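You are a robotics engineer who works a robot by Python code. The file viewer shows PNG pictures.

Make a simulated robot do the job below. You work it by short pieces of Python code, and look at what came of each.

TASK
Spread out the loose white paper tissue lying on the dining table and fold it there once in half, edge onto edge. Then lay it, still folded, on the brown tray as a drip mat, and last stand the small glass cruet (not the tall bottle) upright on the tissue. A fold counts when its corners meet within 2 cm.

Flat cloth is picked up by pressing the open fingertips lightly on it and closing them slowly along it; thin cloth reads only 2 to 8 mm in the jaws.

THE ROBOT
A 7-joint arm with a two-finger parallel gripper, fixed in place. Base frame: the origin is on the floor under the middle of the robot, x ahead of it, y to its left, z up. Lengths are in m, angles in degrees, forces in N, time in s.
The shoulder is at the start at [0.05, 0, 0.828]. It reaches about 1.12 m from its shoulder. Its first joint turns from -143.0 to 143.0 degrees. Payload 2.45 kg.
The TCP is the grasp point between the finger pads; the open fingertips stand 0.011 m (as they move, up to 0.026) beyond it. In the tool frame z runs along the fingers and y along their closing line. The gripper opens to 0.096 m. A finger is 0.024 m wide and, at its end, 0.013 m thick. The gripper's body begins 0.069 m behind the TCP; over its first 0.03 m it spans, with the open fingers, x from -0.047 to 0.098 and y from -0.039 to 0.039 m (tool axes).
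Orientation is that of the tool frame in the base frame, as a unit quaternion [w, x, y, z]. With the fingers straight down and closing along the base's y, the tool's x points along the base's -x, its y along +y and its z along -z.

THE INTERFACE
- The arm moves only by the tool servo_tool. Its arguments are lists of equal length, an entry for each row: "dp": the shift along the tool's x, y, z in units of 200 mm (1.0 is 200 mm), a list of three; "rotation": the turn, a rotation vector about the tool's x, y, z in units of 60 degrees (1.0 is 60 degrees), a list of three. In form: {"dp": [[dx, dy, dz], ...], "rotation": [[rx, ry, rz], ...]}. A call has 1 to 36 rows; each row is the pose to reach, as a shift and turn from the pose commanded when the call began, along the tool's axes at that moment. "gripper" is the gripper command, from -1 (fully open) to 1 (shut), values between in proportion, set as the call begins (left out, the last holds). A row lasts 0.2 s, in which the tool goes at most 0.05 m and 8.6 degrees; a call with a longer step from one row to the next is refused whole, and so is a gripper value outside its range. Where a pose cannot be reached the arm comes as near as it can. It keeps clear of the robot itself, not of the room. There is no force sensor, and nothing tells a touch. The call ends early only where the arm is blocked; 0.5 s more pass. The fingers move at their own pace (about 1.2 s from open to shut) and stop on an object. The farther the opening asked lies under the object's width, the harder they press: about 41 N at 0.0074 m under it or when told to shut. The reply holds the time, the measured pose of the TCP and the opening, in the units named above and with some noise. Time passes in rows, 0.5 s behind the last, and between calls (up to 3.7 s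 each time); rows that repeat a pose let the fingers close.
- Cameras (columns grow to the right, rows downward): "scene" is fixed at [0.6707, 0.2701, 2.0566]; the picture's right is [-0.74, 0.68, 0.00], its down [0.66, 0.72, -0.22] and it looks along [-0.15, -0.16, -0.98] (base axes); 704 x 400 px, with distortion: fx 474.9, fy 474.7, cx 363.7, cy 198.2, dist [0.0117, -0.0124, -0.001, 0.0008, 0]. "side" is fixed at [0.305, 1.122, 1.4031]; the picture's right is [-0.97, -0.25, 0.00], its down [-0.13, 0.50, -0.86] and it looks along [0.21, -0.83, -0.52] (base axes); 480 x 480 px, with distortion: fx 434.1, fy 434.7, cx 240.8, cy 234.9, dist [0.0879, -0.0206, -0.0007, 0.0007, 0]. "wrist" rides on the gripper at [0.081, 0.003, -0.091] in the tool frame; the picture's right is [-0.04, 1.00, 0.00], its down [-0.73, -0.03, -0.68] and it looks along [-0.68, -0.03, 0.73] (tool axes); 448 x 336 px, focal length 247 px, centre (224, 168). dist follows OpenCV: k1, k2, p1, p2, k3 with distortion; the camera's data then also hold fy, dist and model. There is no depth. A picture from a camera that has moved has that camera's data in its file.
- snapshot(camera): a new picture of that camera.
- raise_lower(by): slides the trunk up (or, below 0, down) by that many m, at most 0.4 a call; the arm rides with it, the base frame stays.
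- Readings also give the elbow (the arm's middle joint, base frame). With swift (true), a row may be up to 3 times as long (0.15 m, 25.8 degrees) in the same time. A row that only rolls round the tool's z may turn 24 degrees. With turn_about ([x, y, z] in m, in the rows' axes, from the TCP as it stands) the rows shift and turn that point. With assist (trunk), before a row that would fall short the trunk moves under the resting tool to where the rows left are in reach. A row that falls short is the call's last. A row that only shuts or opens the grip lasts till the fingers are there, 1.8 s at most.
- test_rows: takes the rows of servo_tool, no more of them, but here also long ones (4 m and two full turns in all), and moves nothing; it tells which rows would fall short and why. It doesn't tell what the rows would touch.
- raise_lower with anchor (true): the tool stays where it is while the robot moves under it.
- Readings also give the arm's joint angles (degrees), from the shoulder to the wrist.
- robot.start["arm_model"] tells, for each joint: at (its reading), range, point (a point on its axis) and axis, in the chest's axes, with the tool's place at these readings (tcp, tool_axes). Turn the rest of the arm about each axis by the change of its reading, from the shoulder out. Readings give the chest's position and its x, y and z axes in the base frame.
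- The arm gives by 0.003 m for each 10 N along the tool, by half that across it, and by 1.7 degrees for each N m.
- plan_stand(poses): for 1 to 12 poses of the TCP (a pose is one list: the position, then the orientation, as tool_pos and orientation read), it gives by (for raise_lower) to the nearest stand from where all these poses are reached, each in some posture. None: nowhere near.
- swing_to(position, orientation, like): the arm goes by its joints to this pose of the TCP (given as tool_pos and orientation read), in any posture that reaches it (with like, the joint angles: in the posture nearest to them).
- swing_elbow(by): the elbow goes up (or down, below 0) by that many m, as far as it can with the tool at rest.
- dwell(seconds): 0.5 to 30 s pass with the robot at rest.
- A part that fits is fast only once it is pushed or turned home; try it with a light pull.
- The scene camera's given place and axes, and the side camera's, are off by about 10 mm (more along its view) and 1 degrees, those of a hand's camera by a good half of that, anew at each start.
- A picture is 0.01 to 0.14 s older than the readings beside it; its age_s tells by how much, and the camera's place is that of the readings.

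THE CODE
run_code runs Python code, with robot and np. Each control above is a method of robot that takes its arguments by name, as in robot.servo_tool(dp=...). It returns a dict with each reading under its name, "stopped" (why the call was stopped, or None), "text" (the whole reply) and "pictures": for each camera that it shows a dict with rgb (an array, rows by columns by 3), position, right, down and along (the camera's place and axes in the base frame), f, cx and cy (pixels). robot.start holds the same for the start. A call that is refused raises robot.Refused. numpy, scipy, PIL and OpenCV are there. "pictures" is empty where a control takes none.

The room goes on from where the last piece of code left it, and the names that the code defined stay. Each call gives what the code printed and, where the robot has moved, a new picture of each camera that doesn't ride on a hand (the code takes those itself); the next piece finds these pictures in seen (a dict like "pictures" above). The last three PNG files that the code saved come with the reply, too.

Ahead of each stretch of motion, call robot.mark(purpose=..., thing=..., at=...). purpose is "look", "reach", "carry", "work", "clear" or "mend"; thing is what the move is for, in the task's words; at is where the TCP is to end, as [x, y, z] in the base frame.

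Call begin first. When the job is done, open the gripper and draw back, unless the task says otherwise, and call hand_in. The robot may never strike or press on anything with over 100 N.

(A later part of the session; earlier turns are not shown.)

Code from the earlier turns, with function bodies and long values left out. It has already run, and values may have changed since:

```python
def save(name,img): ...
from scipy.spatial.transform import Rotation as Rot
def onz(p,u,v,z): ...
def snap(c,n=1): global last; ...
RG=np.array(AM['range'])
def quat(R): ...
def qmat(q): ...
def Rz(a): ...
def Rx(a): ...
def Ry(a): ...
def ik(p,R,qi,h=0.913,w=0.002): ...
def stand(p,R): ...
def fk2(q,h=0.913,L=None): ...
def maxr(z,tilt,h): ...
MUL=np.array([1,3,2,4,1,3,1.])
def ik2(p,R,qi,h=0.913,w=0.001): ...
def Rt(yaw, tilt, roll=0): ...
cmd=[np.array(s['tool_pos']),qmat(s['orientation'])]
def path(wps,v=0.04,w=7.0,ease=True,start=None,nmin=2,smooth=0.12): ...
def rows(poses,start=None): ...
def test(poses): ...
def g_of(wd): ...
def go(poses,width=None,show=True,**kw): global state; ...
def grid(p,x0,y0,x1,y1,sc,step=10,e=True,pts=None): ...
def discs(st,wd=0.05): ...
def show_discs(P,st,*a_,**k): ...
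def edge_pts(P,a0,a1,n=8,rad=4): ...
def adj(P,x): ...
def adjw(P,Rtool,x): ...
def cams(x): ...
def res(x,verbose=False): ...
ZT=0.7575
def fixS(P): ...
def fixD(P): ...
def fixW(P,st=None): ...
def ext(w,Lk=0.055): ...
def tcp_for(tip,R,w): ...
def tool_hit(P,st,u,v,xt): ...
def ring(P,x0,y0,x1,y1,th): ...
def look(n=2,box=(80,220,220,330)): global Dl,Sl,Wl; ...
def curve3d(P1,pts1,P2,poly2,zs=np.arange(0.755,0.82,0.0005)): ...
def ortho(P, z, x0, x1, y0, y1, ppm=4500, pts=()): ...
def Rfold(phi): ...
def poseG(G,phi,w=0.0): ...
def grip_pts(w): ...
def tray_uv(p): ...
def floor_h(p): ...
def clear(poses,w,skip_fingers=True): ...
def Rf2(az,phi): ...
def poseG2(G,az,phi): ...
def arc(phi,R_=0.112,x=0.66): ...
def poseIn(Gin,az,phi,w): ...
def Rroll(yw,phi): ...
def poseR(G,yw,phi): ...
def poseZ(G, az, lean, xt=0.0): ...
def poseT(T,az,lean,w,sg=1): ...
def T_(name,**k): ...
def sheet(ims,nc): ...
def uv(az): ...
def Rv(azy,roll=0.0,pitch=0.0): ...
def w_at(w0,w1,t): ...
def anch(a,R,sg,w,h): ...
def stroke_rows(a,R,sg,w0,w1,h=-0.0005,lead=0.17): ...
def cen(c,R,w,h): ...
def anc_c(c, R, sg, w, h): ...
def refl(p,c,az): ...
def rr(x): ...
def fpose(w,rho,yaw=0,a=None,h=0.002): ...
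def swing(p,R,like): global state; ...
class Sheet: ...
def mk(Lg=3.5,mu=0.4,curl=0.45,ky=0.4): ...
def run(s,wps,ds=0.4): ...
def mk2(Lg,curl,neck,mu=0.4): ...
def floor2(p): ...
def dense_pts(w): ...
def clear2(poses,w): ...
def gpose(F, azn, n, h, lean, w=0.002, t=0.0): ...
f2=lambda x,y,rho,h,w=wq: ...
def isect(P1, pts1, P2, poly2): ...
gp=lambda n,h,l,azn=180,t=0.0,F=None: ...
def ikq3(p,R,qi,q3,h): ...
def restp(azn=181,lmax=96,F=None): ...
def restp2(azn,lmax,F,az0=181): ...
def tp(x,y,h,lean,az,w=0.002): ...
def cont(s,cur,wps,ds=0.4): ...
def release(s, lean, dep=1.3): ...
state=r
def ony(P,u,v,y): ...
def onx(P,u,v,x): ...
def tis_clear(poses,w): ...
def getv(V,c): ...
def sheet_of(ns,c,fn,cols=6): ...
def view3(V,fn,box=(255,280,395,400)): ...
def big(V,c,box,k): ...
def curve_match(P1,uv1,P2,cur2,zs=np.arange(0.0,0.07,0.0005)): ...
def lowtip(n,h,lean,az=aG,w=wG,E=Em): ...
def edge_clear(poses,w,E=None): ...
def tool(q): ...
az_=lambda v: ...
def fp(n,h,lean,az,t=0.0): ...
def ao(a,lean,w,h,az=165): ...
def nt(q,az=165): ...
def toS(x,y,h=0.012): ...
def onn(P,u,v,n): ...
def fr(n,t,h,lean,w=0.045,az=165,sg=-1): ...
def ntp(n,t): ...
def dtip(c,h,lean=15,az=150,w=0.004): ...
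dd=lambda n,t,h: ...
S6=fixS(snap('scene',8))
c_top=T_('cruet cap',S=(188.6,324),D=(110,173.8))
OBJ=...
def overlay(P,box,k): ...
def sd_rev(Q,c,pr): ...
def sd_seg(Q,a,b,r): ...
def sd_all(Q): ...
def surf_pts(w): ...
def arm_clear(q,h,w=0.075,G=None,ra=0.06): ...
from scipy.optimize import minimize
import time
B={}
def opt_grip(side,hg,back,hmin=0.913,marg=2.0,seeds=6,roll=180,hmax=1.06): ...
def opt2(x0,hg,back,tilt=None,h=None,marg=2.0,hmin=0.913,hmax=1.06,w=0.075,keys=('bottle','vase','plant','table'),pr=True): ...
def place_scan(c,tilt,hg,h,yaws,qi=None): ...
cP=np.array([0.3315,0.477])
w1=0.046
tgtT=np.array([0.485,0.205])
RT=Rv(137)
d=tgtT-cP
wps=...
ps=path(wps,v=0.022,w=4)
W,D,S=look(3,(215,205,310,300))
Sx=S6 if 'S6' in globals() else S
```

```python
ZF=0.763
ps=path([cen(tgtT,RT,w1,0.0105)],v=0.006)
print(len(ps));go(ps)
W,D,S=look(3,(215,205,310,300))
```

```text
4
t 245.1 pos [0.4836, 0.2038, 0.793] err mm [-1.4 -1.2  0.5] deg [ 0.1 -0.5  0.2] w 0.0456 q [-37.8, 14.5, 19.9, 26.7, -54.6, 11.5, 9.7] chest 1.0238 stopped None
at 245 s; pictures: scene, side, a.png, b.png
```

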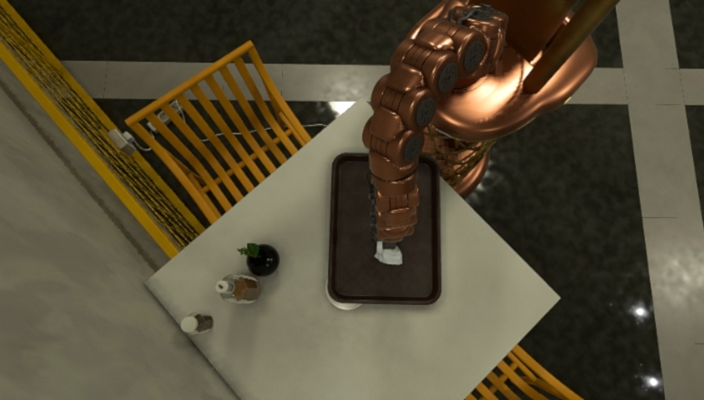

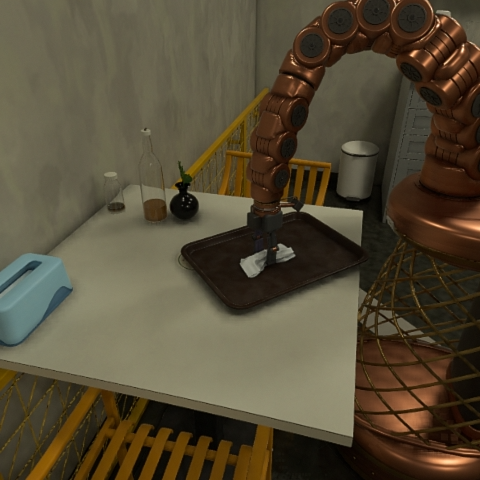

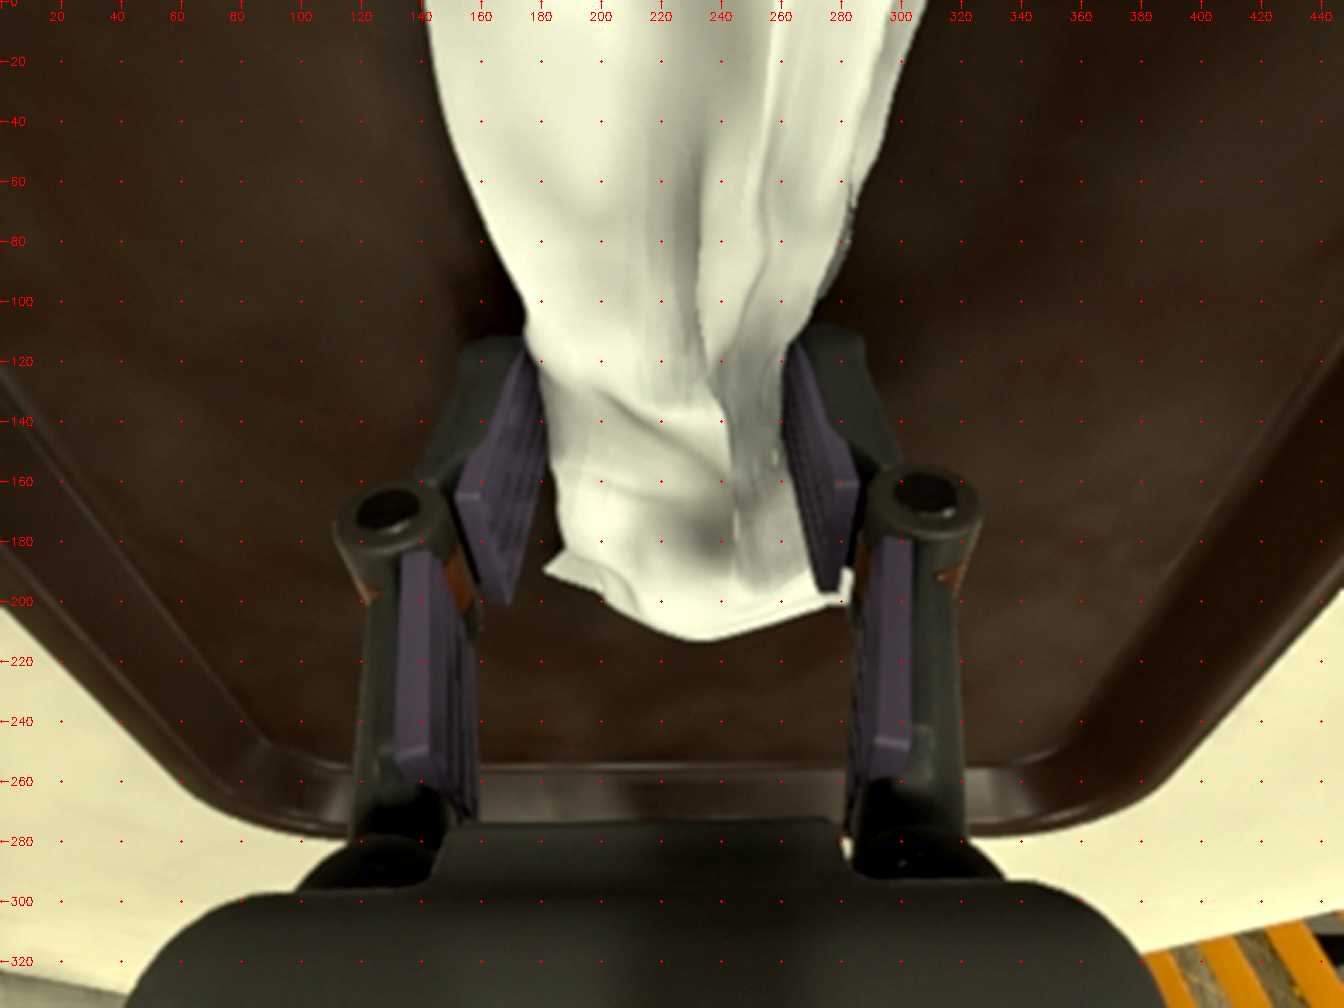

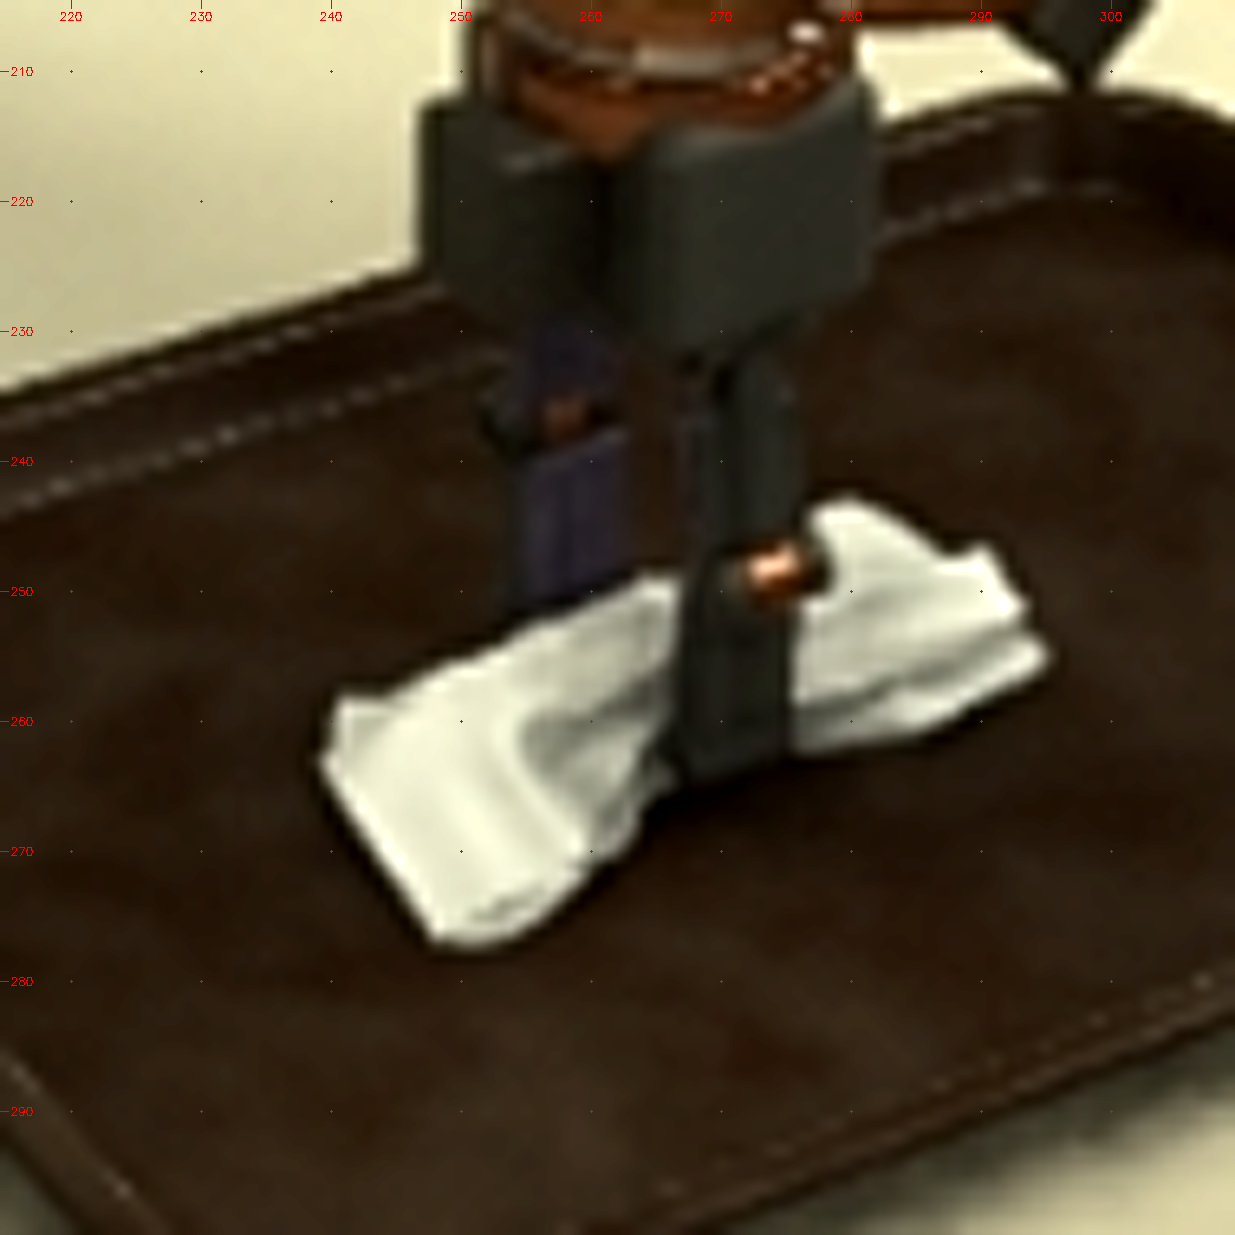

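```python
wC=0.075
p0=cmd[0].copy()
robot.mark(purpose='clear',thing='folded white paper tissue',at=[float(x) for x in p0+[0,0,0.06]])
ps=[(p0,RT),(p0,RT),(p0+[0,0,0.001],RT)]+path([(p0+[0,0,0.06],RT)],v=0.018,start=(p0+[0,0,0.001],RT))
print(len(ps));go(ps,width=wC)
W,D,S=look(4,(215,205,310,300))
save('c.png',ortho(W,ZF+0.006,0.41,0.56,0.12,0.29,ppm=5500))
```

```text
9
t 247.9 pos [0.4851, 0.2026, 0.8556] err mm [ 0.1 -2.4  3.1] deg [ 0.1 -0.5  0.2] w 0.0748 q [-39.3, 11.6, 22.0, 26.4, -54.3, 14.9, 7.8] chest 1.0223 stopped None
at 248 s; pictures: scene, side, a.png, b.png, c.png
```

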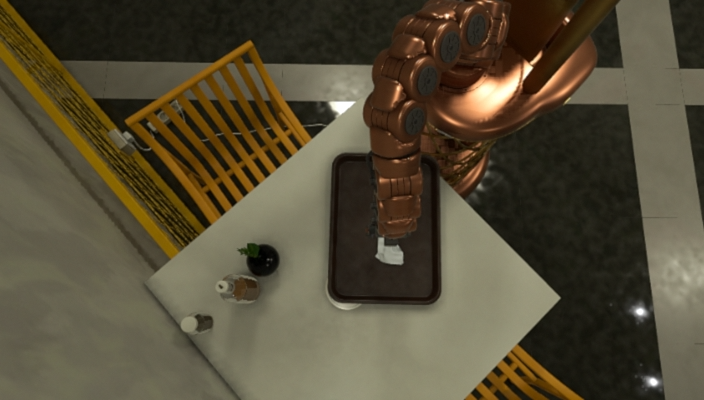

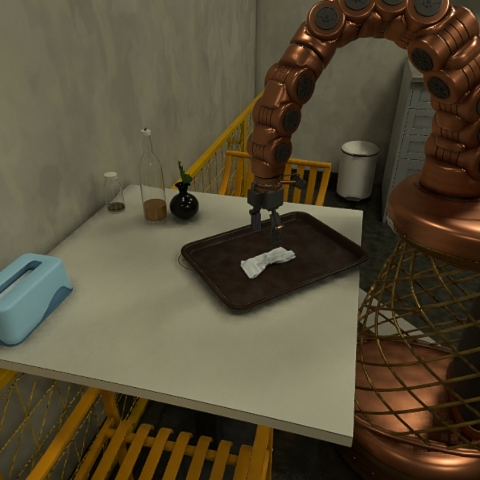

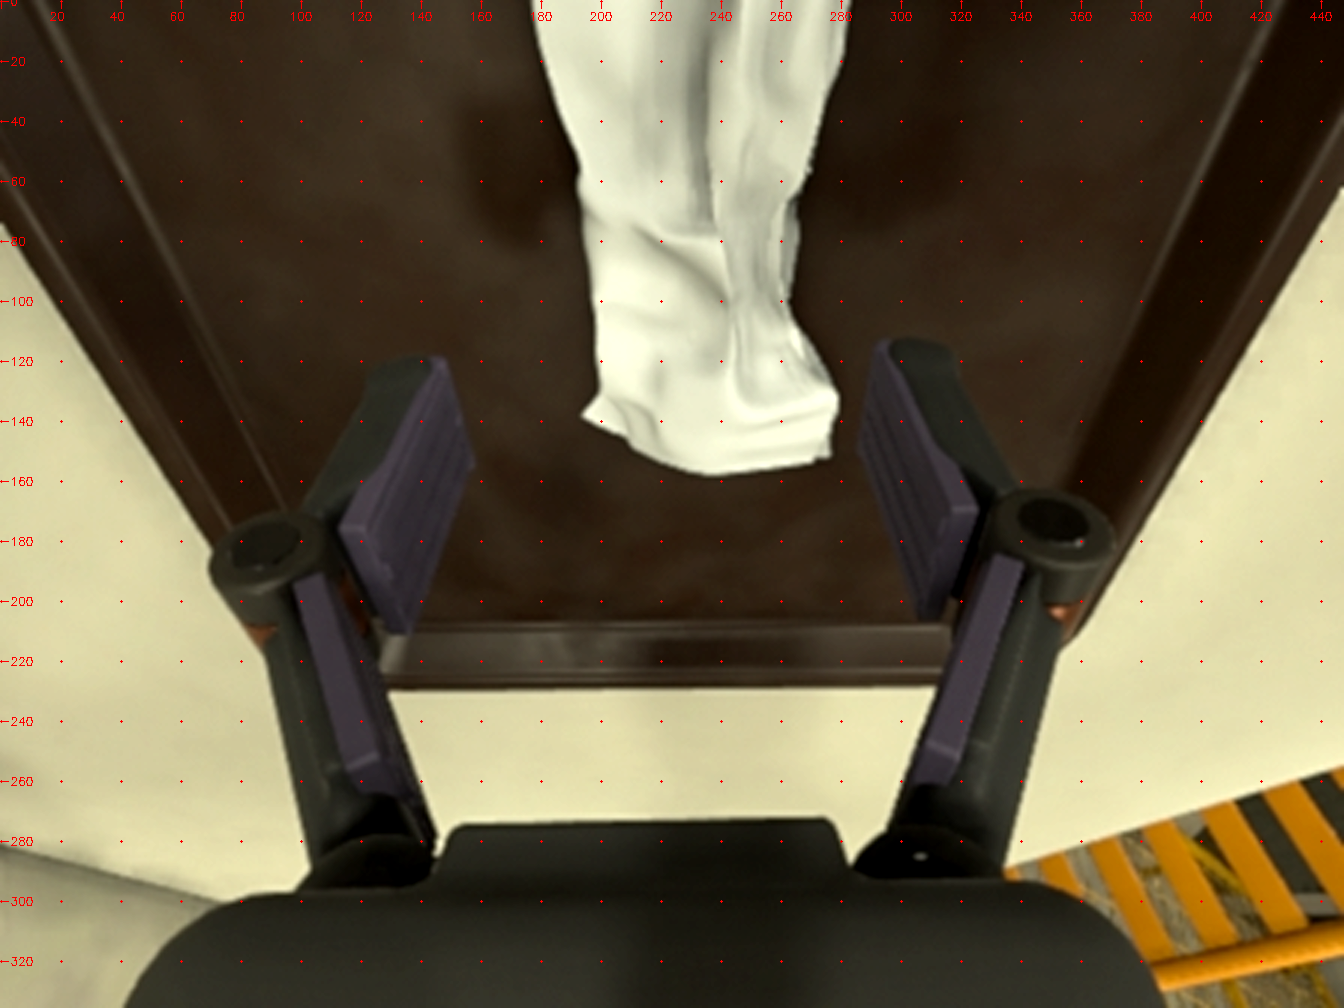

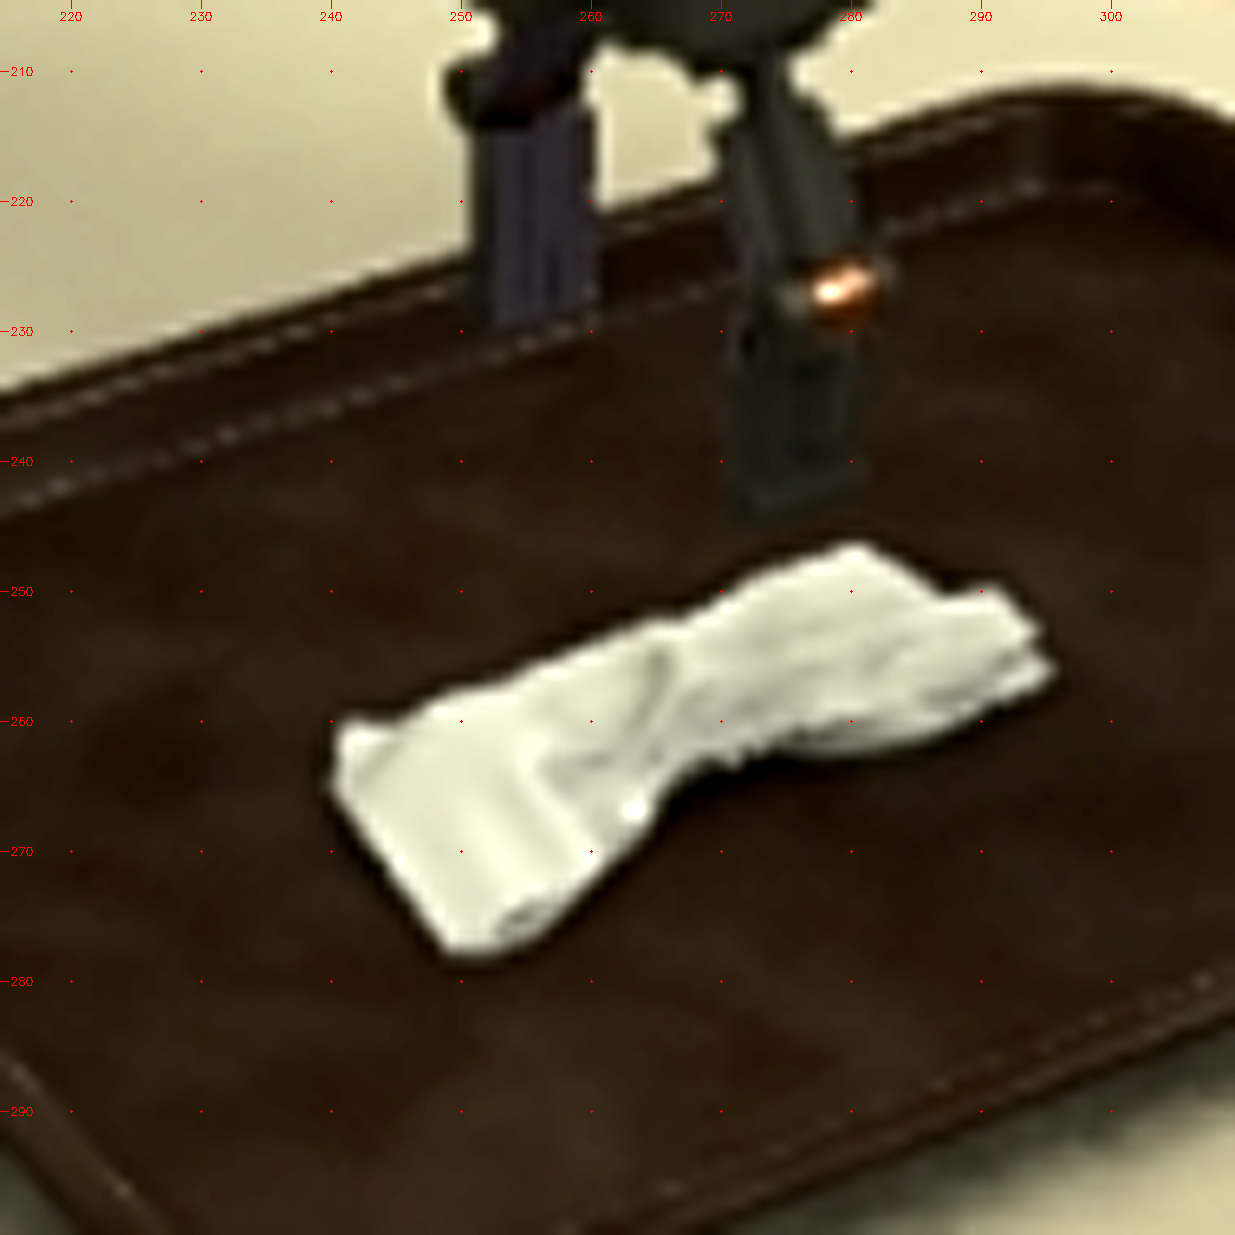

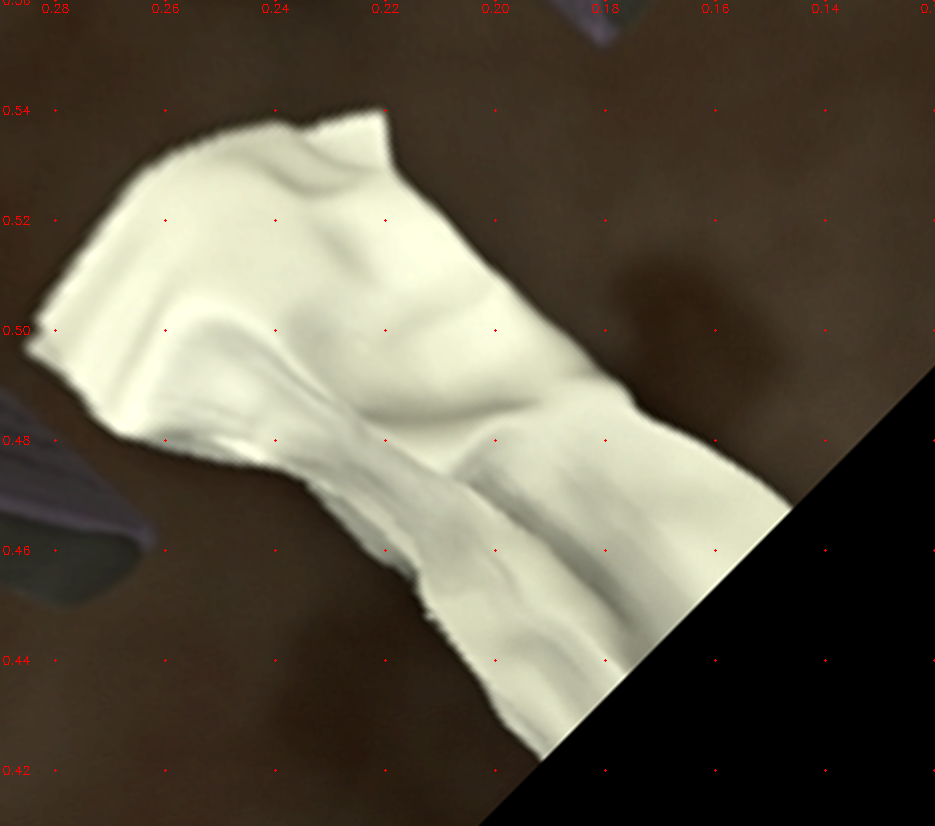

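```python
W_t,D_t,S_t=W,D,S
YG,TG=35.0,77.0;RG_=Rt(YG,TG,180);back=0.010;hg=0.074
pG=np.r_[c_top[:2]-uv(YG)[:2]*back,ZT+hg]
qG,e,a=ik2(pG,RG_,B['b',77][:7],0.913);print(pG,qG.round(1),e,a)
def show_c(q,h,w=0.075):
    return {k:(round(v[0]*1000),round(v[1]*1000)) for k,v in arm_clear(q,h,w)[1].items()}
print('null space at grasp')
for q3 in (-8,-5,-2,0,2,4,6,9,12):
    q,e=ikq3(pG,RG_,qG,q3,0.913);print(q3,q.round(1),round(e*1000,1),show_c(q,0.913))
print('vertical')
q=qG
for dz in (0.03,0.06,0.09,0.15,0.2,0.25,0.3):
    q,e,a=ik2(pG+[0,0,dz],RG_,q,0.913);print(dz,q.round(1),round(e*1000,1),round(a,2),show_c(q,0.913))
```

```text
[0.9873 0.0385 0.8315] [10.  34.9 -0.2 -2.7 75.1 15.  98. ] 9.90784358463357e-07 0.00010825954976336265
null space at grasp
-8 [ 21.   35.3  -8.   -3.2  68.6  13.6 101.3] 5.5 {'bottle': (17, 50), 'vase': (42, 33), 'plant': (22, 16), 'table': (48, 62), 'wall': (21, 175)}
-5 [ 16.8  35.1  -5.   -3.1  71.1  14.2 100.2] 2.5 {'bottle': (19, 50), 'vase': (44, 35), 'plant': (25, 18), 'table': (47, 62), 'wall': (18, 172)}
-2 [12.6 35.  -2.  -3.  73.3 14.7 99.2] 0.6 {'bottle': (21, 50), 'vase': (45, 37), 'plant': (26, 19), 'table': (47, 62), 'wall': (17, 170)}
0 [ 9.7 34.7  0.  -2.5 75.7 15.  97.3] 0.0 {'bottle': (21, 50), 'vase': (46, 37), 'plant': (27, 19), 'table': (47, 62), 'wall': (16, 170)}
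2 [ 6.9 34.5  2.  -2.1 77.6 15.3 95.8] 0.0 {'bottle': (21, 50), 'vase': (46, 37), 'plant': (27, 19), 'table': (47, 62), 'wall': (16, 170)}
4 [ 4.  35.   4.  -3.  77.2 15.8 97.9] 0.2 {'bottle': (21, 50), 'vase': (45, 37), 'plant': (27, 19), 'table': (47, 62), 'wall': (16, 170)}
6 [ 1.2 35.1  6.  -2.9 78.4 16.1 97.6] 1.1 {'bottle': (20, 50), 'vase': (45, 36), 'plant': (26, 18), 'table': (47, 62), 'wall': (17, 171)}
9 [-3.2 35.2  9.  -3.  80.1 16.5 97.3] 3.4 {'bottle': (19, 50), 'vase': (43, 35), 'plant': (24, 16), 'table': (48, 62), 'wall': (19, 173)}
12 [-7.5 35.3 12.  -3.  81.9 16.9 97.1] 6.9 {'bottle': (16, 50), 'vase': (41, 32), 'plant': (21, 14), 'table': (48, 62), 'wall': (23, 177)}
vertical
0.03 [15.1 33.2 -3.7 -1.5 73.7 14.4 98.5] 0.0 0.0 {'bottle': (21, 50), 'vase': (55, 46), 'plant': (22, 14), 'table': (77, 92), 'wall': (16, 170)}
0.06 [ 16.2  32.   -4.5  -0.9  72.6  14.3 100.5] 0.0 0.0 {'bottle': (21, 51), 'vase': (70, 62), 'plant': (22, 14), 'table': (107, 122), 'wall': (16, 170)}
0.09 [ 15.6  31.   -4.1  -0.7  71.1  14.6 103.2] 0.0 0.0 {'bottle': (21, 56), 'vase': (86, 83), 'plant': (32, 24), 'table': (137, 152), 'wall': (16, 170)}
0.15 [  8.9  30.4   0.6  -2.5  64.9  16.6 113.3] 0.0 0.0 {'bottle': (31, 70), 'vase': (131, 131), 'plant': (71, 64), 'table': (197, 185), 'wall': (16, 170)}
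0.2 [  7.5  29.4   1.5  -3.1  61.   17.3 119.3] 4.9 0.57 {'bottle': (37, 78), 'vase': (169, 173), 'plant': (106, 103), 'table': (246, 195), 'wall': (21, 176)}
0.25 [  7.3  28.1   1.5  -3.1  58.1  17.7 123.6] 12.1 1.44 {'bottle': (43, 100), 'vase': (208, 214), 'plant': (142, 144), 'table': (293, 206), 'wall': (29, 184)}
0.3 [  7.1  26.9   1.5  -3.1  55.6  17.9 127.6] 21.5 2.58 {'bottle': (72, 129), 'vase': (247, 255), 'plant': (180, 184), 'table': (339, 219), 'wall': (38, 195)}
at 248 s; pictures: none, as the robot has not moved
```

```python
def pose7(p,R): return [float(x) for x in p]+[float(x) for x in quat(R)]
def gp(yaw,tilt=77,back=0.010,hg=0.074,dz=0,c=None):
    c=c_top[:2] if c is None else c
    return np.r_[c-uv(yaw)[:2]*back,ZT+hg+dz],Rt(yaw,tilt,180)
for yaw in (38,36,35,34,33,32,30):
    r=robot.plan_stand(poses=[pose7(*gp(yaw))])
    q,e,a=ik2(*gp(yaw),qG,0.913)
    print(yaw,r['text'][:200].replace('\n',' | '),q.round(1),round(e*1000,1),show_c(q,0.913))
```

```text
38 by: None [ 8.2 35.   1.6 -3.  76.2 16.3 97.2] 6.7 {'bottle': (21, 57), 'vase': (50, 42), 'plant': (32, 25), 'table': (48, 62), 'wall': (21, 171)}
36 by: -0.2 [ 7.8 35.   1.5 -3.  75.9 15.7 98. ] 2.1 {'bottle': (21, 53), 'vase': (47, 39), 'plant': (29, 21), 'table': (47, 62), 'wall': (18, 170)}
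35 by: -0.1 [10.  34.9 -0.2 -2.7 75.1 15.  98. ] 0.0 {'bottle': (21, 50), 'vase': (46, 37), 'plant': (27, 19), 'table': (47, 62), 'wall': (16, 170)}
34 by: -0.1 [16.2 34.4 -4.7 -1.9 74.2 13.6 96.8] 0.0 {'bottle': (19, 48), 'vase': (42, 34), 'plant': (23, 16), 'table': (47, 62), 'wall': (17, 172)}
33 by: -0.1 [19.3 34.1 -7.1 -1.4 74.  12.7 96.3] 0.0 {'bottle': (17, 46), 'vase': (38, 30), 'plant': (19, 12), 'table': (47, 62), 'wall': (17, 174)}
32 by: -0.1 [21.6 34.  -8.9 -1.1 73.9 11.9 96. ] 0.0 {'bottle': (15, 43), 'vase': (34, 26), 'plant': (15, 8), 'table': (47, 62), 'wall': (18, 176)}
30 by: -0.1 [ 25.1  33.8 -11.8  -0.5  73.8  10.4  95.7] 0.0 {'bottle': (12, 38), 'vase': (26, 19), 'plant': (8, 1), 'table': (47, 62), 'wall': (19, 180)}
at 248 s; pictures: scene, side
```

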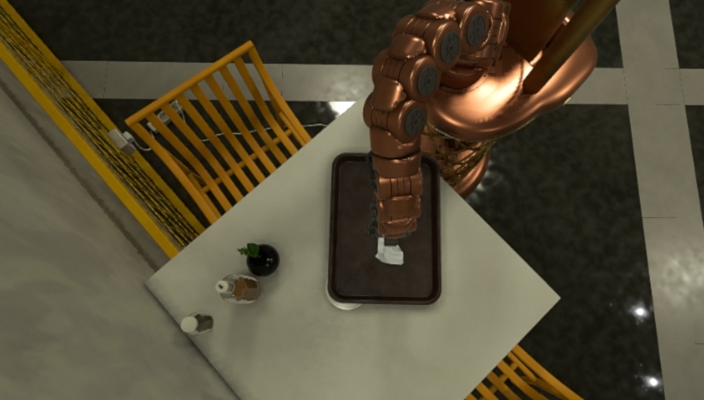

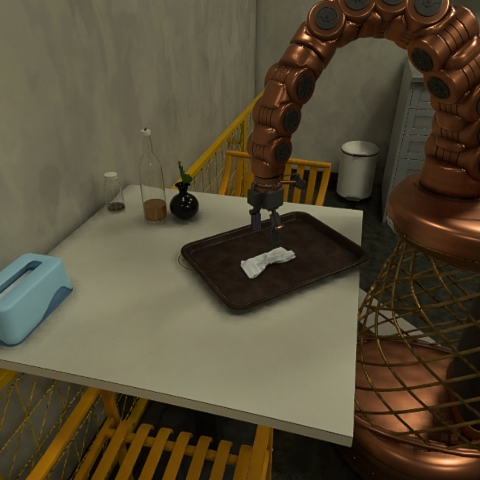

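```python
for tilt in (78,80,82):
  for yaw in (34,35):
    ok=[]
    for q3 in range(-14,16,2):
        q,e=ikq3(*gp(yaw,tilt),qG,q3,0.913)
        if e<0.0003: ok.append((q3,q))
    print(tilt,yaw,[o[0] for o in ok],ok[len(ok)//2][1].round(1) if ok else None,show_c(ok[0][1],0.913) if ok else None)
YG,TG=34.0,80.0
hnow=state['chest position'][2]
qnow=np.array(state['joint angles'])
pPre,RPre=gp(YG,TG,dz=0.09+hnow-0.913)
qPre,e=ikq3(pPre,RPre,qG,2,hnow);print(pPre,qPre.round(1),e,show_c(qPre,hnow))
def full_clear(q,h,w=0.075,cruet=True):
    p,R,pts,key=fk2(q,h);Q=surf_pts(w)@R.T+p
    c=arm_clear(q,h,w)[0]
    c['table']=min(c['table'],(Q[:,2]-floor2(Q)).min())
    if cruet:c['cruet']=sd_rev(Q,*OBJ['cruet']).min()
    return p,R,{k:round(v*1000) for k,v in c.items()}
for t in np.linspace(0,1,13):
    q=qnow+(qPre-qnow)*t;p,R,c=full_clear(q,hnow);print(round(t,2),p.round(3),c)
```

```text
78 34 [-4, -2, 0, 6, 8] [ 9.5 33.   0.   0.5 84.3 14.2 86.6] {'bottle': (19, 49), 'vase': (41, 33), 'plant': (23, 16), 'table': (46, 58), 'wall': (17, 172)}
78 35 [0, 2, 4] [  7.   35.9   2.   -4.2  75.6  15.6 100.2] {'bottle': (21, 51), 'vase': (45, 37), 'plant': (27, 19), 'table': (46, 58), 'wall': (16, 170)}
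80 34 [-4, 6, 8] [  1.2  37.    6.   -5.4  79.8  15.8 100.6] {'bottle': (19, 50), 'vase': (40, 33), 'plant': (23, 16), 'table': (42, 51), 'wall': (17, 174)}
80 35 [-2, 0, 2, 4] [ 7.1 36.3  2.  -4.3 78.8 15.5 97.6] {'bottle': (21, 52), 'vase': (44, 36), 'plant': (27, 20), 'table': (42, 51), 'wall': (17, 172)}
82 34 [-4, 8] [-1.7 36.4  8.  -3.8 87.3 15.9 92.9] {'bottle': (19, 51), 'vase': (38, 30), 'plant': (24, 18), 'table': (39, 43), 'wall': (17, 174)}
82 35 [0, 2, 4] [ 7.2 36.4  2.  -4.  83.  15.3 93.7] {'bottle': (21, 53), 'vase': (41, 33), 'plant': (28, 21), 'table': (39, 43), 'wall': (17, 172)}
[0.9872 0.0387 1.0308] [  7.   36.3   2.   -8.6  64.1  17.  119.5] 1.5500635575284082e-08 {'bottle': (39, 75), 'vase': (165, 164), 'plant': (102, 94), 'table': (242, 199), 'wall': (17, 174)}
0.0 [0.484 0.202 0.854] {'bottle': 303, 'vase': 243, 'plant': 264, 'table': 73, 'wall': 506, 'cruet': 452}
0.08 [0.546 0.166 0.847] {'bottle': 240, 'vase': 176, 'plant': 196, 'table': 65, 'wall': 447, 'cruet': 395}
0.17 [0.608 0.132 0.843] {'bottle': 177, 'vase': 119, 'plant': 137, 'table': 44, 'wall': 393, 'cruet': 337}
0.25 [0.669 0.1   0.842] {'bottle': 116, 'vase': 69, 'plant': 82, 'table': 63, 'wall': 339, 'cruet': 278}
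0.33 [0.729 0.073 0.846] {'bottle': 55, 'vase': 19, 'plant': 37, 'table': 62, 'wall': 274, 'cruet': 203}
0.42 [0.788 0.05  0.854] {'bottle': -18, 'vase': -9, 'plant': 0, 'table': 64, 'wall': 208, 'cruet': 132}
0.5 [0.842 0.033 0.866] {'bottle': -21, 'vase': -4, 'plant': -5, 'table': 71, 'wall': 152, 'cruet': 78}
0.58 [0.891 0.023 0.882] {'bottle': -14, 'vase': 33, 'plant': 16, 'table': 82, 'wall': 104, 'cruet': 39}
0.67 [0.933 0.02  0.902] {'bottle': -13, 'vase': 76, 'plant': 45, 'table': 99, 'wall': 64, 'cruet': 37}
0.75 [0.965 0.022 0.926] {'bottle': 14, 'vase': 113, 'plant': 63, 'table': 125, 'wall': 34, 'cruet': 30}
0.83 [0.986 0.028 0.956] {'bottle': 24, 'vase': 134, 'plant': 78, 'table': 161, 'wall': 16, 'cruet': 42}
0.92 [0.993 0.034 0.99 ] {'bottle': 38, 'vase': 150, 'plant': 88, 'table': 205, 'wall': 10, 'cruet': 86}
1.0 [0.987 0.039 1.031] {'bottle': 39, 'vase': 164, 'plant': 94, 'table': 199, 'wall': 17, 'cruet': 138}
at 248 s; pictures: none, as the robot has not moved
```

```python
qPre,e=ikq3(pPre,RPre,np.array([7,28,2,3,80,15,95.]),2,hnow);print(qPre.round(1),e,show_c(qPre,hnow))
def bez(Q,t):
    t=np.asarray(t)[:,None];n=len(Q)-1
    from math import comb
    return sum(comb(n,i)*(1-t)**(n-i)*t**i*Q[i] for i in range(n+1))
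Gc=grip_pts(0.075)[::2]
def quick_clear(q,h,G,extra=None):
    p,R,pts,key=fk2(q,h);Q=G@R.T+p
    A=np.vstack([pts[5:-2],(pts[5:-3]+pts[6:-2])/2])
    a=sd_all(np.vstack([Q,A]));n=len(Q)
    c={k:min(v[:n].min(),v[n:].min()-0.06) for k,v in a.items()}
    return p,R,c,Q
ts=np.linspace(0,1,19)
def cost(x):
    Q=[qnow,x[:7]/MUL*30,x[7:]/MUL*30,qPre];qs=bez(Q,ts);J=0;P_=[];Rs=[]
    for t,q in zip(ts,qs):
        p,R,c,Qp=quick_clear(q,hnow,Gc);P_.append(p);Rs.append(R)
        need=np.interp(t,[0,0.8,1],[0.065,0.065,0.038])
        J+=sum(max(0,need-c[k])**2 for k in('bottle','vase','plant'))*3000
        J+=max(0,0.075-c['table'])**2*3000+max(0,np.interp(t,[0,0.8,1],[0.05,0.04,0.017])-c['wall'])**2*5000
        J+=np.sum(np.maximum(0,8-np.minimum(q-RG[:,0],RG[:,1]-q)*MUL)**2)*0.01+max(0,10-q[5])**2*0.01+max(0,1-q[3])**2*0.01
    P_=np.array(P_);J+=np.sum(np.diff(P_,axis=0)**2)*18+np.sum(np.diff(P_,2,axis=0)**2)*200
    J+=sum(np.sum(Rot.from_matrix(Rs[i+1]@Rs[i].T).as_rotvec()**2) for i in range(len(Rs)-1))*18*0.05
    return J
x1=qnow+(qPre-qnow)*0.33+[12,-8,0,0,0,0,0];x2=qnow+(qPre-qnow)*0.67+[20,-10,0,0,0,0,0]
t0=time.time();r=minimize(cost,np.r_[x1*MUL/30,x2*MUL/30],method='BFGS',options={'maxiter':25});print(r.fun,time.time()-t0)
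QB=[qnow,r.x[:7]/MUL*30,r.x[7:]/MUL*30,qPre]
for t,q in zip(ts,bez(QB,ts)):
    p,R,c=full_clear(q,hnow);print(round(t,2),p.round(3),q.round(0),c)
```

```text
[ 6.7 29.3  2.   2.8 84.9 14.7 87.1] 1.358037380773472e-11 {'bottle': (39, 75), 'vase': (165, 164), 'plant': (102, 94), 'table': (242, 250), 'wall': (17, 174)}
1.2199417998441873 37.07474136352539
0.0 [0.484 0.202 0.854] [-39.  12.  22.  26. -54.  15.   8.] {'bottle': 303, 'vase': 243, 'plant': 264, 'table': 73, 'wall': 506, 'cruet': 452}
0.06 [0.515 0.179 0.882] [-35.  11.  23.  25. -46.  16.   2.] {'bottle': 268, 'vase': 213, 'plant': 225, 'table': 97, 'wall': 471, 'cruet': 421}
0.11 [0.542 0.156 0.907] [-31.  11.  24.  23. -37.  17.  -2.] {'bottle': 238, 'vase': 191, 'plant': 194, 'table': 117, 'wall': 443, 'cruet': 399}
0.17 [0.567 0.133 0.932] [-28.  11.  24.  22. -28.  18.  -4.] {'bottle': 216, 'vase': 171, 'plant': 171, 'table': 120, 'wall': 420, 'cruet': 382}
0.22 [0.593 0.11  0.956] [-24.  11.  24.  20. -20.  19.  -4.] {'bottle': 200, 'vase': 154, 'plant': 153, 'table': 163, 'wall': 402, 'cruet': 366}
0.28 [0.62  0.088 0.979] [-21.  11.  24.  19. -11.  20.  -3.] {'bottle': 183, 'vase': 142, 'plant': 135, 'table': 183, 'wall': 387, 'cruet': 351}
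0.33 [0.648 0.064 1.003] [-17.  12.  24.  18.  -3.  21.   0.] {'bottle': 169, 'vase': 137, 'plant': 123, 'table': 203, 'wall': 364, 'cruet': 334}
0.39 [0.677 0.041 1.025] [-14.  13.  23.  16.   6.  21.   5.] {'bottle': 132, 'vase': 139, 'plant': 118, 'table': 222, 'wall': 338, 'cruet': 314}
0.44 [0.707 0.018 1.046] [-11.  14.  22.  15.  14.  22.  10.] {'bottle': 101, 'vase': 147, 'plant': 111, 'table': 240, 'wall': 301, 'cruet': 297}
0.5 [ 0.737 -0.004  1.065] [-9. 15. 21. 14. 22. 22. 16.] {'bottle': 90, 'vase': 159, 'plant': 106, 'table': 257, 'wall': 266, 'cruet': 285}
0.56 [ 0.768 -0.023  1.08 ] [-6. 16. 19. 12. 30. 23. 23.] {'bottle': 97, 'vase': 171, 'plant': 108, 'table': 272, 'wall': 232, 'cruet': 279}
0.61 [ 0.798 -0.038  1.092] [-4. 17. 18. 11. 38. 23. 31.] {'bottle': 102, 'vase': 184, 'plant': 114, 'table': 284, 'wall': 200, 'cruet': 267}
0.67 [ 0.829 -0.047  1.099] [-1. 19. 16. 10. 45. 22. 39.] {'bottle': 89, 'vase': 194, 'plant': 123, 'table': 292, 'wall': 169, 'cruet': 253}
0.72 [ 0.859 -0.049  1.101] [ 0. 21. 14.  9. 52. 22. 47.] {'bottle': 75, 'vase': 202, 'plant': 133, 'table': 297, 'wall': 139, 'cruet': 235}
0.78 [ 0.889 -0.045  1.098] [ 2. 22. 12.  8. 60. 21. 56.] {'bottle': 66, 'vase': 209, 'plant': 142, 'table': 297, 'wall': 110, 'cruet': 215}
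0.83 [ 0.917 -0.033  1.088] [ 4. 24. 10.  6. 66. 20. 64.] {'bottle': 61, 'vase': 210, 'plant': 144, 'table': 293, 'wall': 83, 'cruet': 194}
0.89 [ 0.944 -0.015  1.074] [ 5. 26.  7.  5. 73. 19. 72.] {'bottle': 53, 'vase': 208, 'plant': 142, 'table': 285, 'wall': 59, 'cruet': 173}
0.94 [0.967 0.01  1.055] [ 6. 27.  5.  4. 79. 17. 80.] {'bottle': 44, 'vase': 191, 'plant': 125, 'table': 268, 'wall': 36, 'cruet': 155}
1.0 [0.987 0.039 1.031] [ 7. 29.  2.  3. 85. 15. 87.] {'bottle': 39, 'vase': 164, 'plant': 94, 'table': 242, 'wall': 17, 'cruet': 138}
at 248 s; pictures: none, as the robot has not moved
```

```python
def jpath(qs,h,p_start=None,end=None,v=0.042,w=7.5):
    F=[fk2(q,h)[:2] for q in qs];n=len(F)
    d0=cmd[0]-F[0][0];r0=Rot.from_matrix(cmd[1]@F[0][1].T).as_rotvec()
    out=[]
    for i in range(1,n):
        f=1-i/(n-1);out.append((F[i][0]+d0*f,Rot.from_rotvec(r0*f).as_matrix()@F[i][1]))
    if end is not None: out[-1]=end
    return path(out,v=v,w=w)
ps=jpath(bez(QB,np.linspace(0,1,41)),hnow,end=(pPre,RPre))
print(len(ps),[round(np.degrees(np.linalg.norm(Rot.from_matrix(R@cmd[1].T).as_rotvec()))) for p,R in ps])
print(test(ps))
```

```text
29 [3, 8, 15, 22, 29, 37, 44, 51, 59, 66, 73, 80, 88, 95, 102, 109, 117, 124, 131, 138, 145, 152, 158, 165, 171, 177, 177, 172, 170]
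every row is in reach
at 248 s; pictures: scene, side
```

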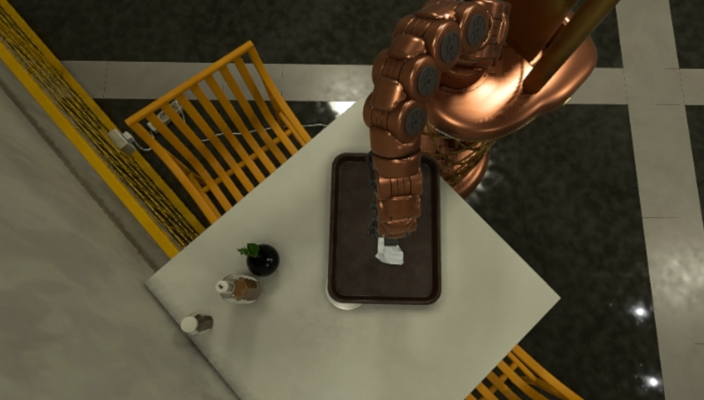

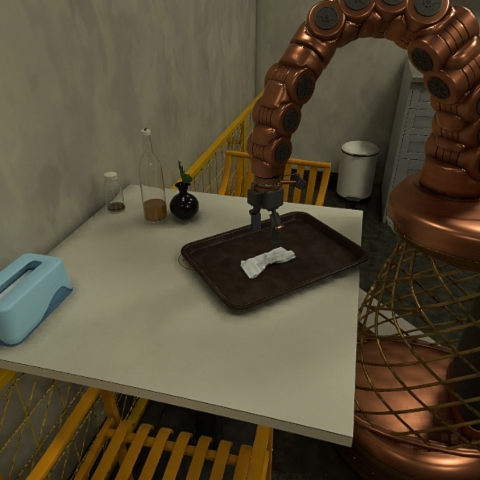

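```python
tA=0.80
ps=jpath(bez(QB,np.linspace(0,tA,33)),hnow)
print(len(ps),round(np.degrees(np.linalg.norm(Rot.from_matrix(ps[-1][1]@cmd[1].T).as_rotvec()))),test(ps))
robot.mark(purpose='reach',thing='small glass cruet',at=[float(x) for x in gp(YG,TG)[0]])
go(ps)
W,D,S=look(4,(90,60,330,290))
print(bez(QB,[tA]).round(1),full_clear(np.array(state['joint angles']),state['chest position'][2])[2])
WA=W
```

```text
24 158 every row is in reach
t 253.3 pos [0.9006, -0.0449, 1.0972] err mm [ 0.4 -4.   2.5] deg [ 0.2 -0.  -0.2] w 0.0748 q [-9.7, 24.5, 19.6, 3.5, 57.6, 23.3, 64.2] chest 1.0226 stopped None
[[ 2.8 22.8 11.1  7.1 62.3 20.7 58.9]] {'bottle': 68, 'vase': 213, 'plant': 145, 'table': 298, 'wall': 101, 'cruet': 211}
at 253 s; pictures: scene, side, a.png, b.png
```

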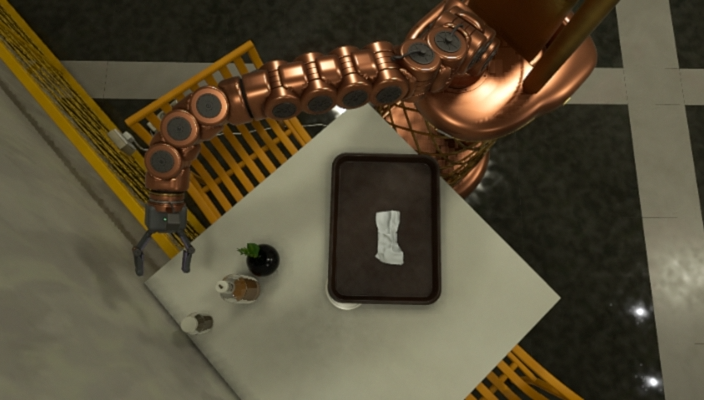

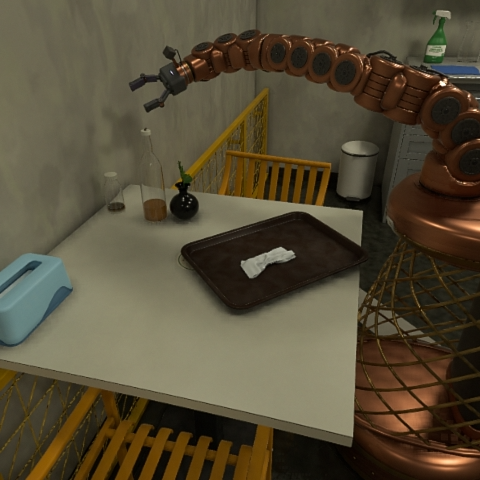

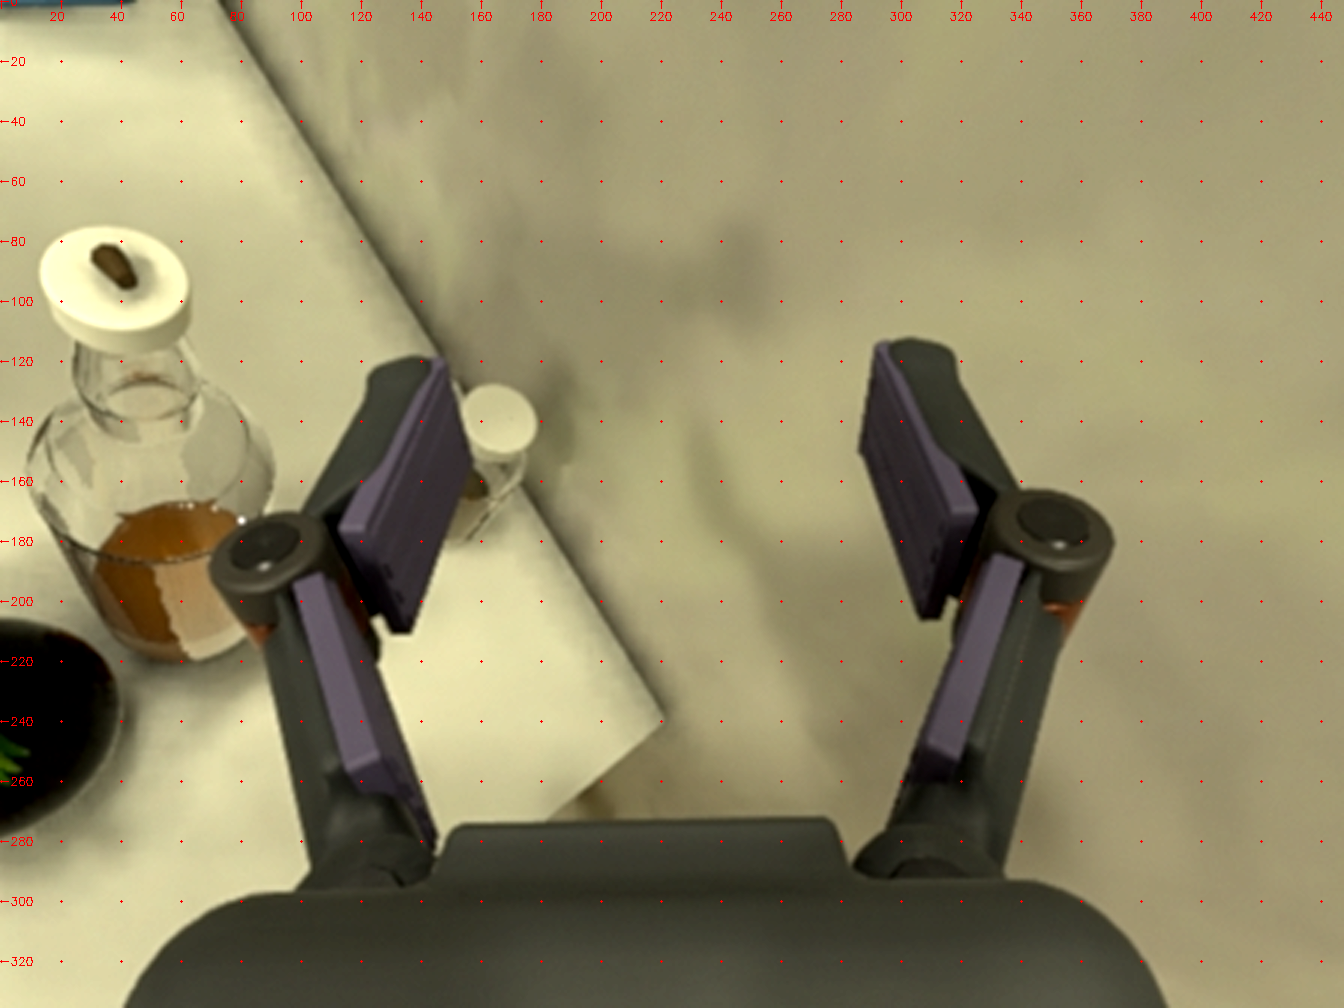

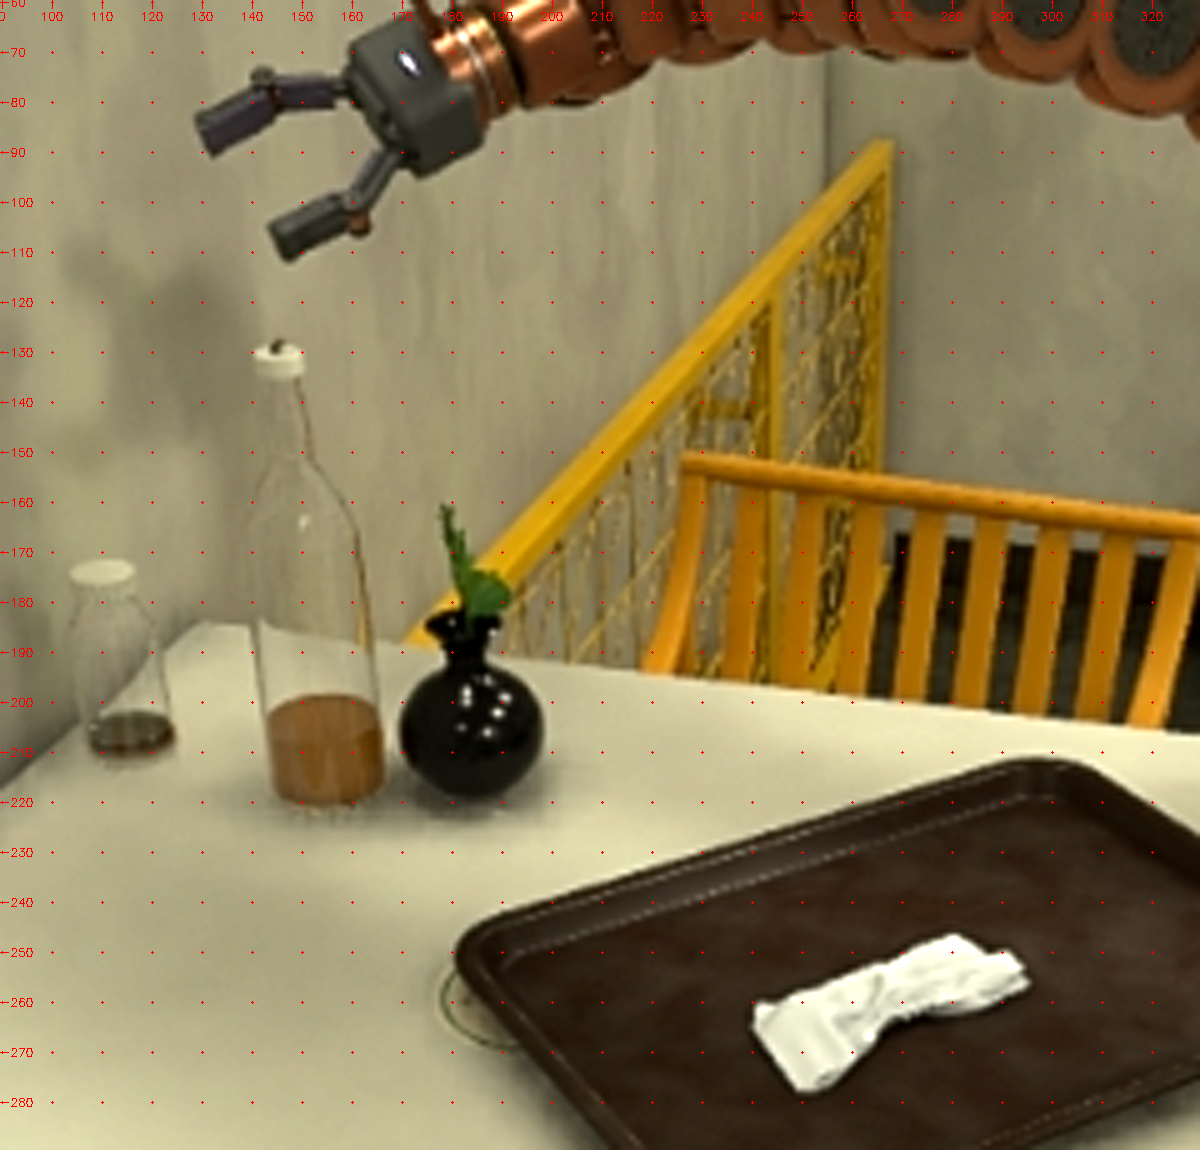

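```python
T_('cruet cap',W=(165.5,139),S=(188.6,324),D=(110,173.8))
T_('bottle cap',W=(37.5,91.5),S=(221.5,286),D=(145.2,130))
print([onz(W,u,v,ZT).round(4) for u,v in [(74,2),(145,118),(221,238)]])
save('a.png',overlay(W,(0,60,230,290),5))
S=fixS(snap('scene',8));D=fixD(snap('side',8));S_tray,D_tray=S,D
save('b.png',np.hstack([ortho(S,ZF+0.007,0.39,0.56,0.11,0.30,ppm=3800),ortho(D,ZF+0.007,0.39,0.56,0.11,0.30,ppm=3800)]))
```

```text
cruet cap [0.9963 0.0418 0.8781] h 121 [2.2 1.7 2. ]
bottle cap [0.8555 0.0569 1.0272] h 270 [2.5 2.7 2.3]
[array([1.0477, 0.4137, 0.7575]), array([1.0454, 0.1318, 0.7575]), array([ 1.0479, -0.147 ,  0.7575])]
at 253 s; pictures: a.png, b.png
```

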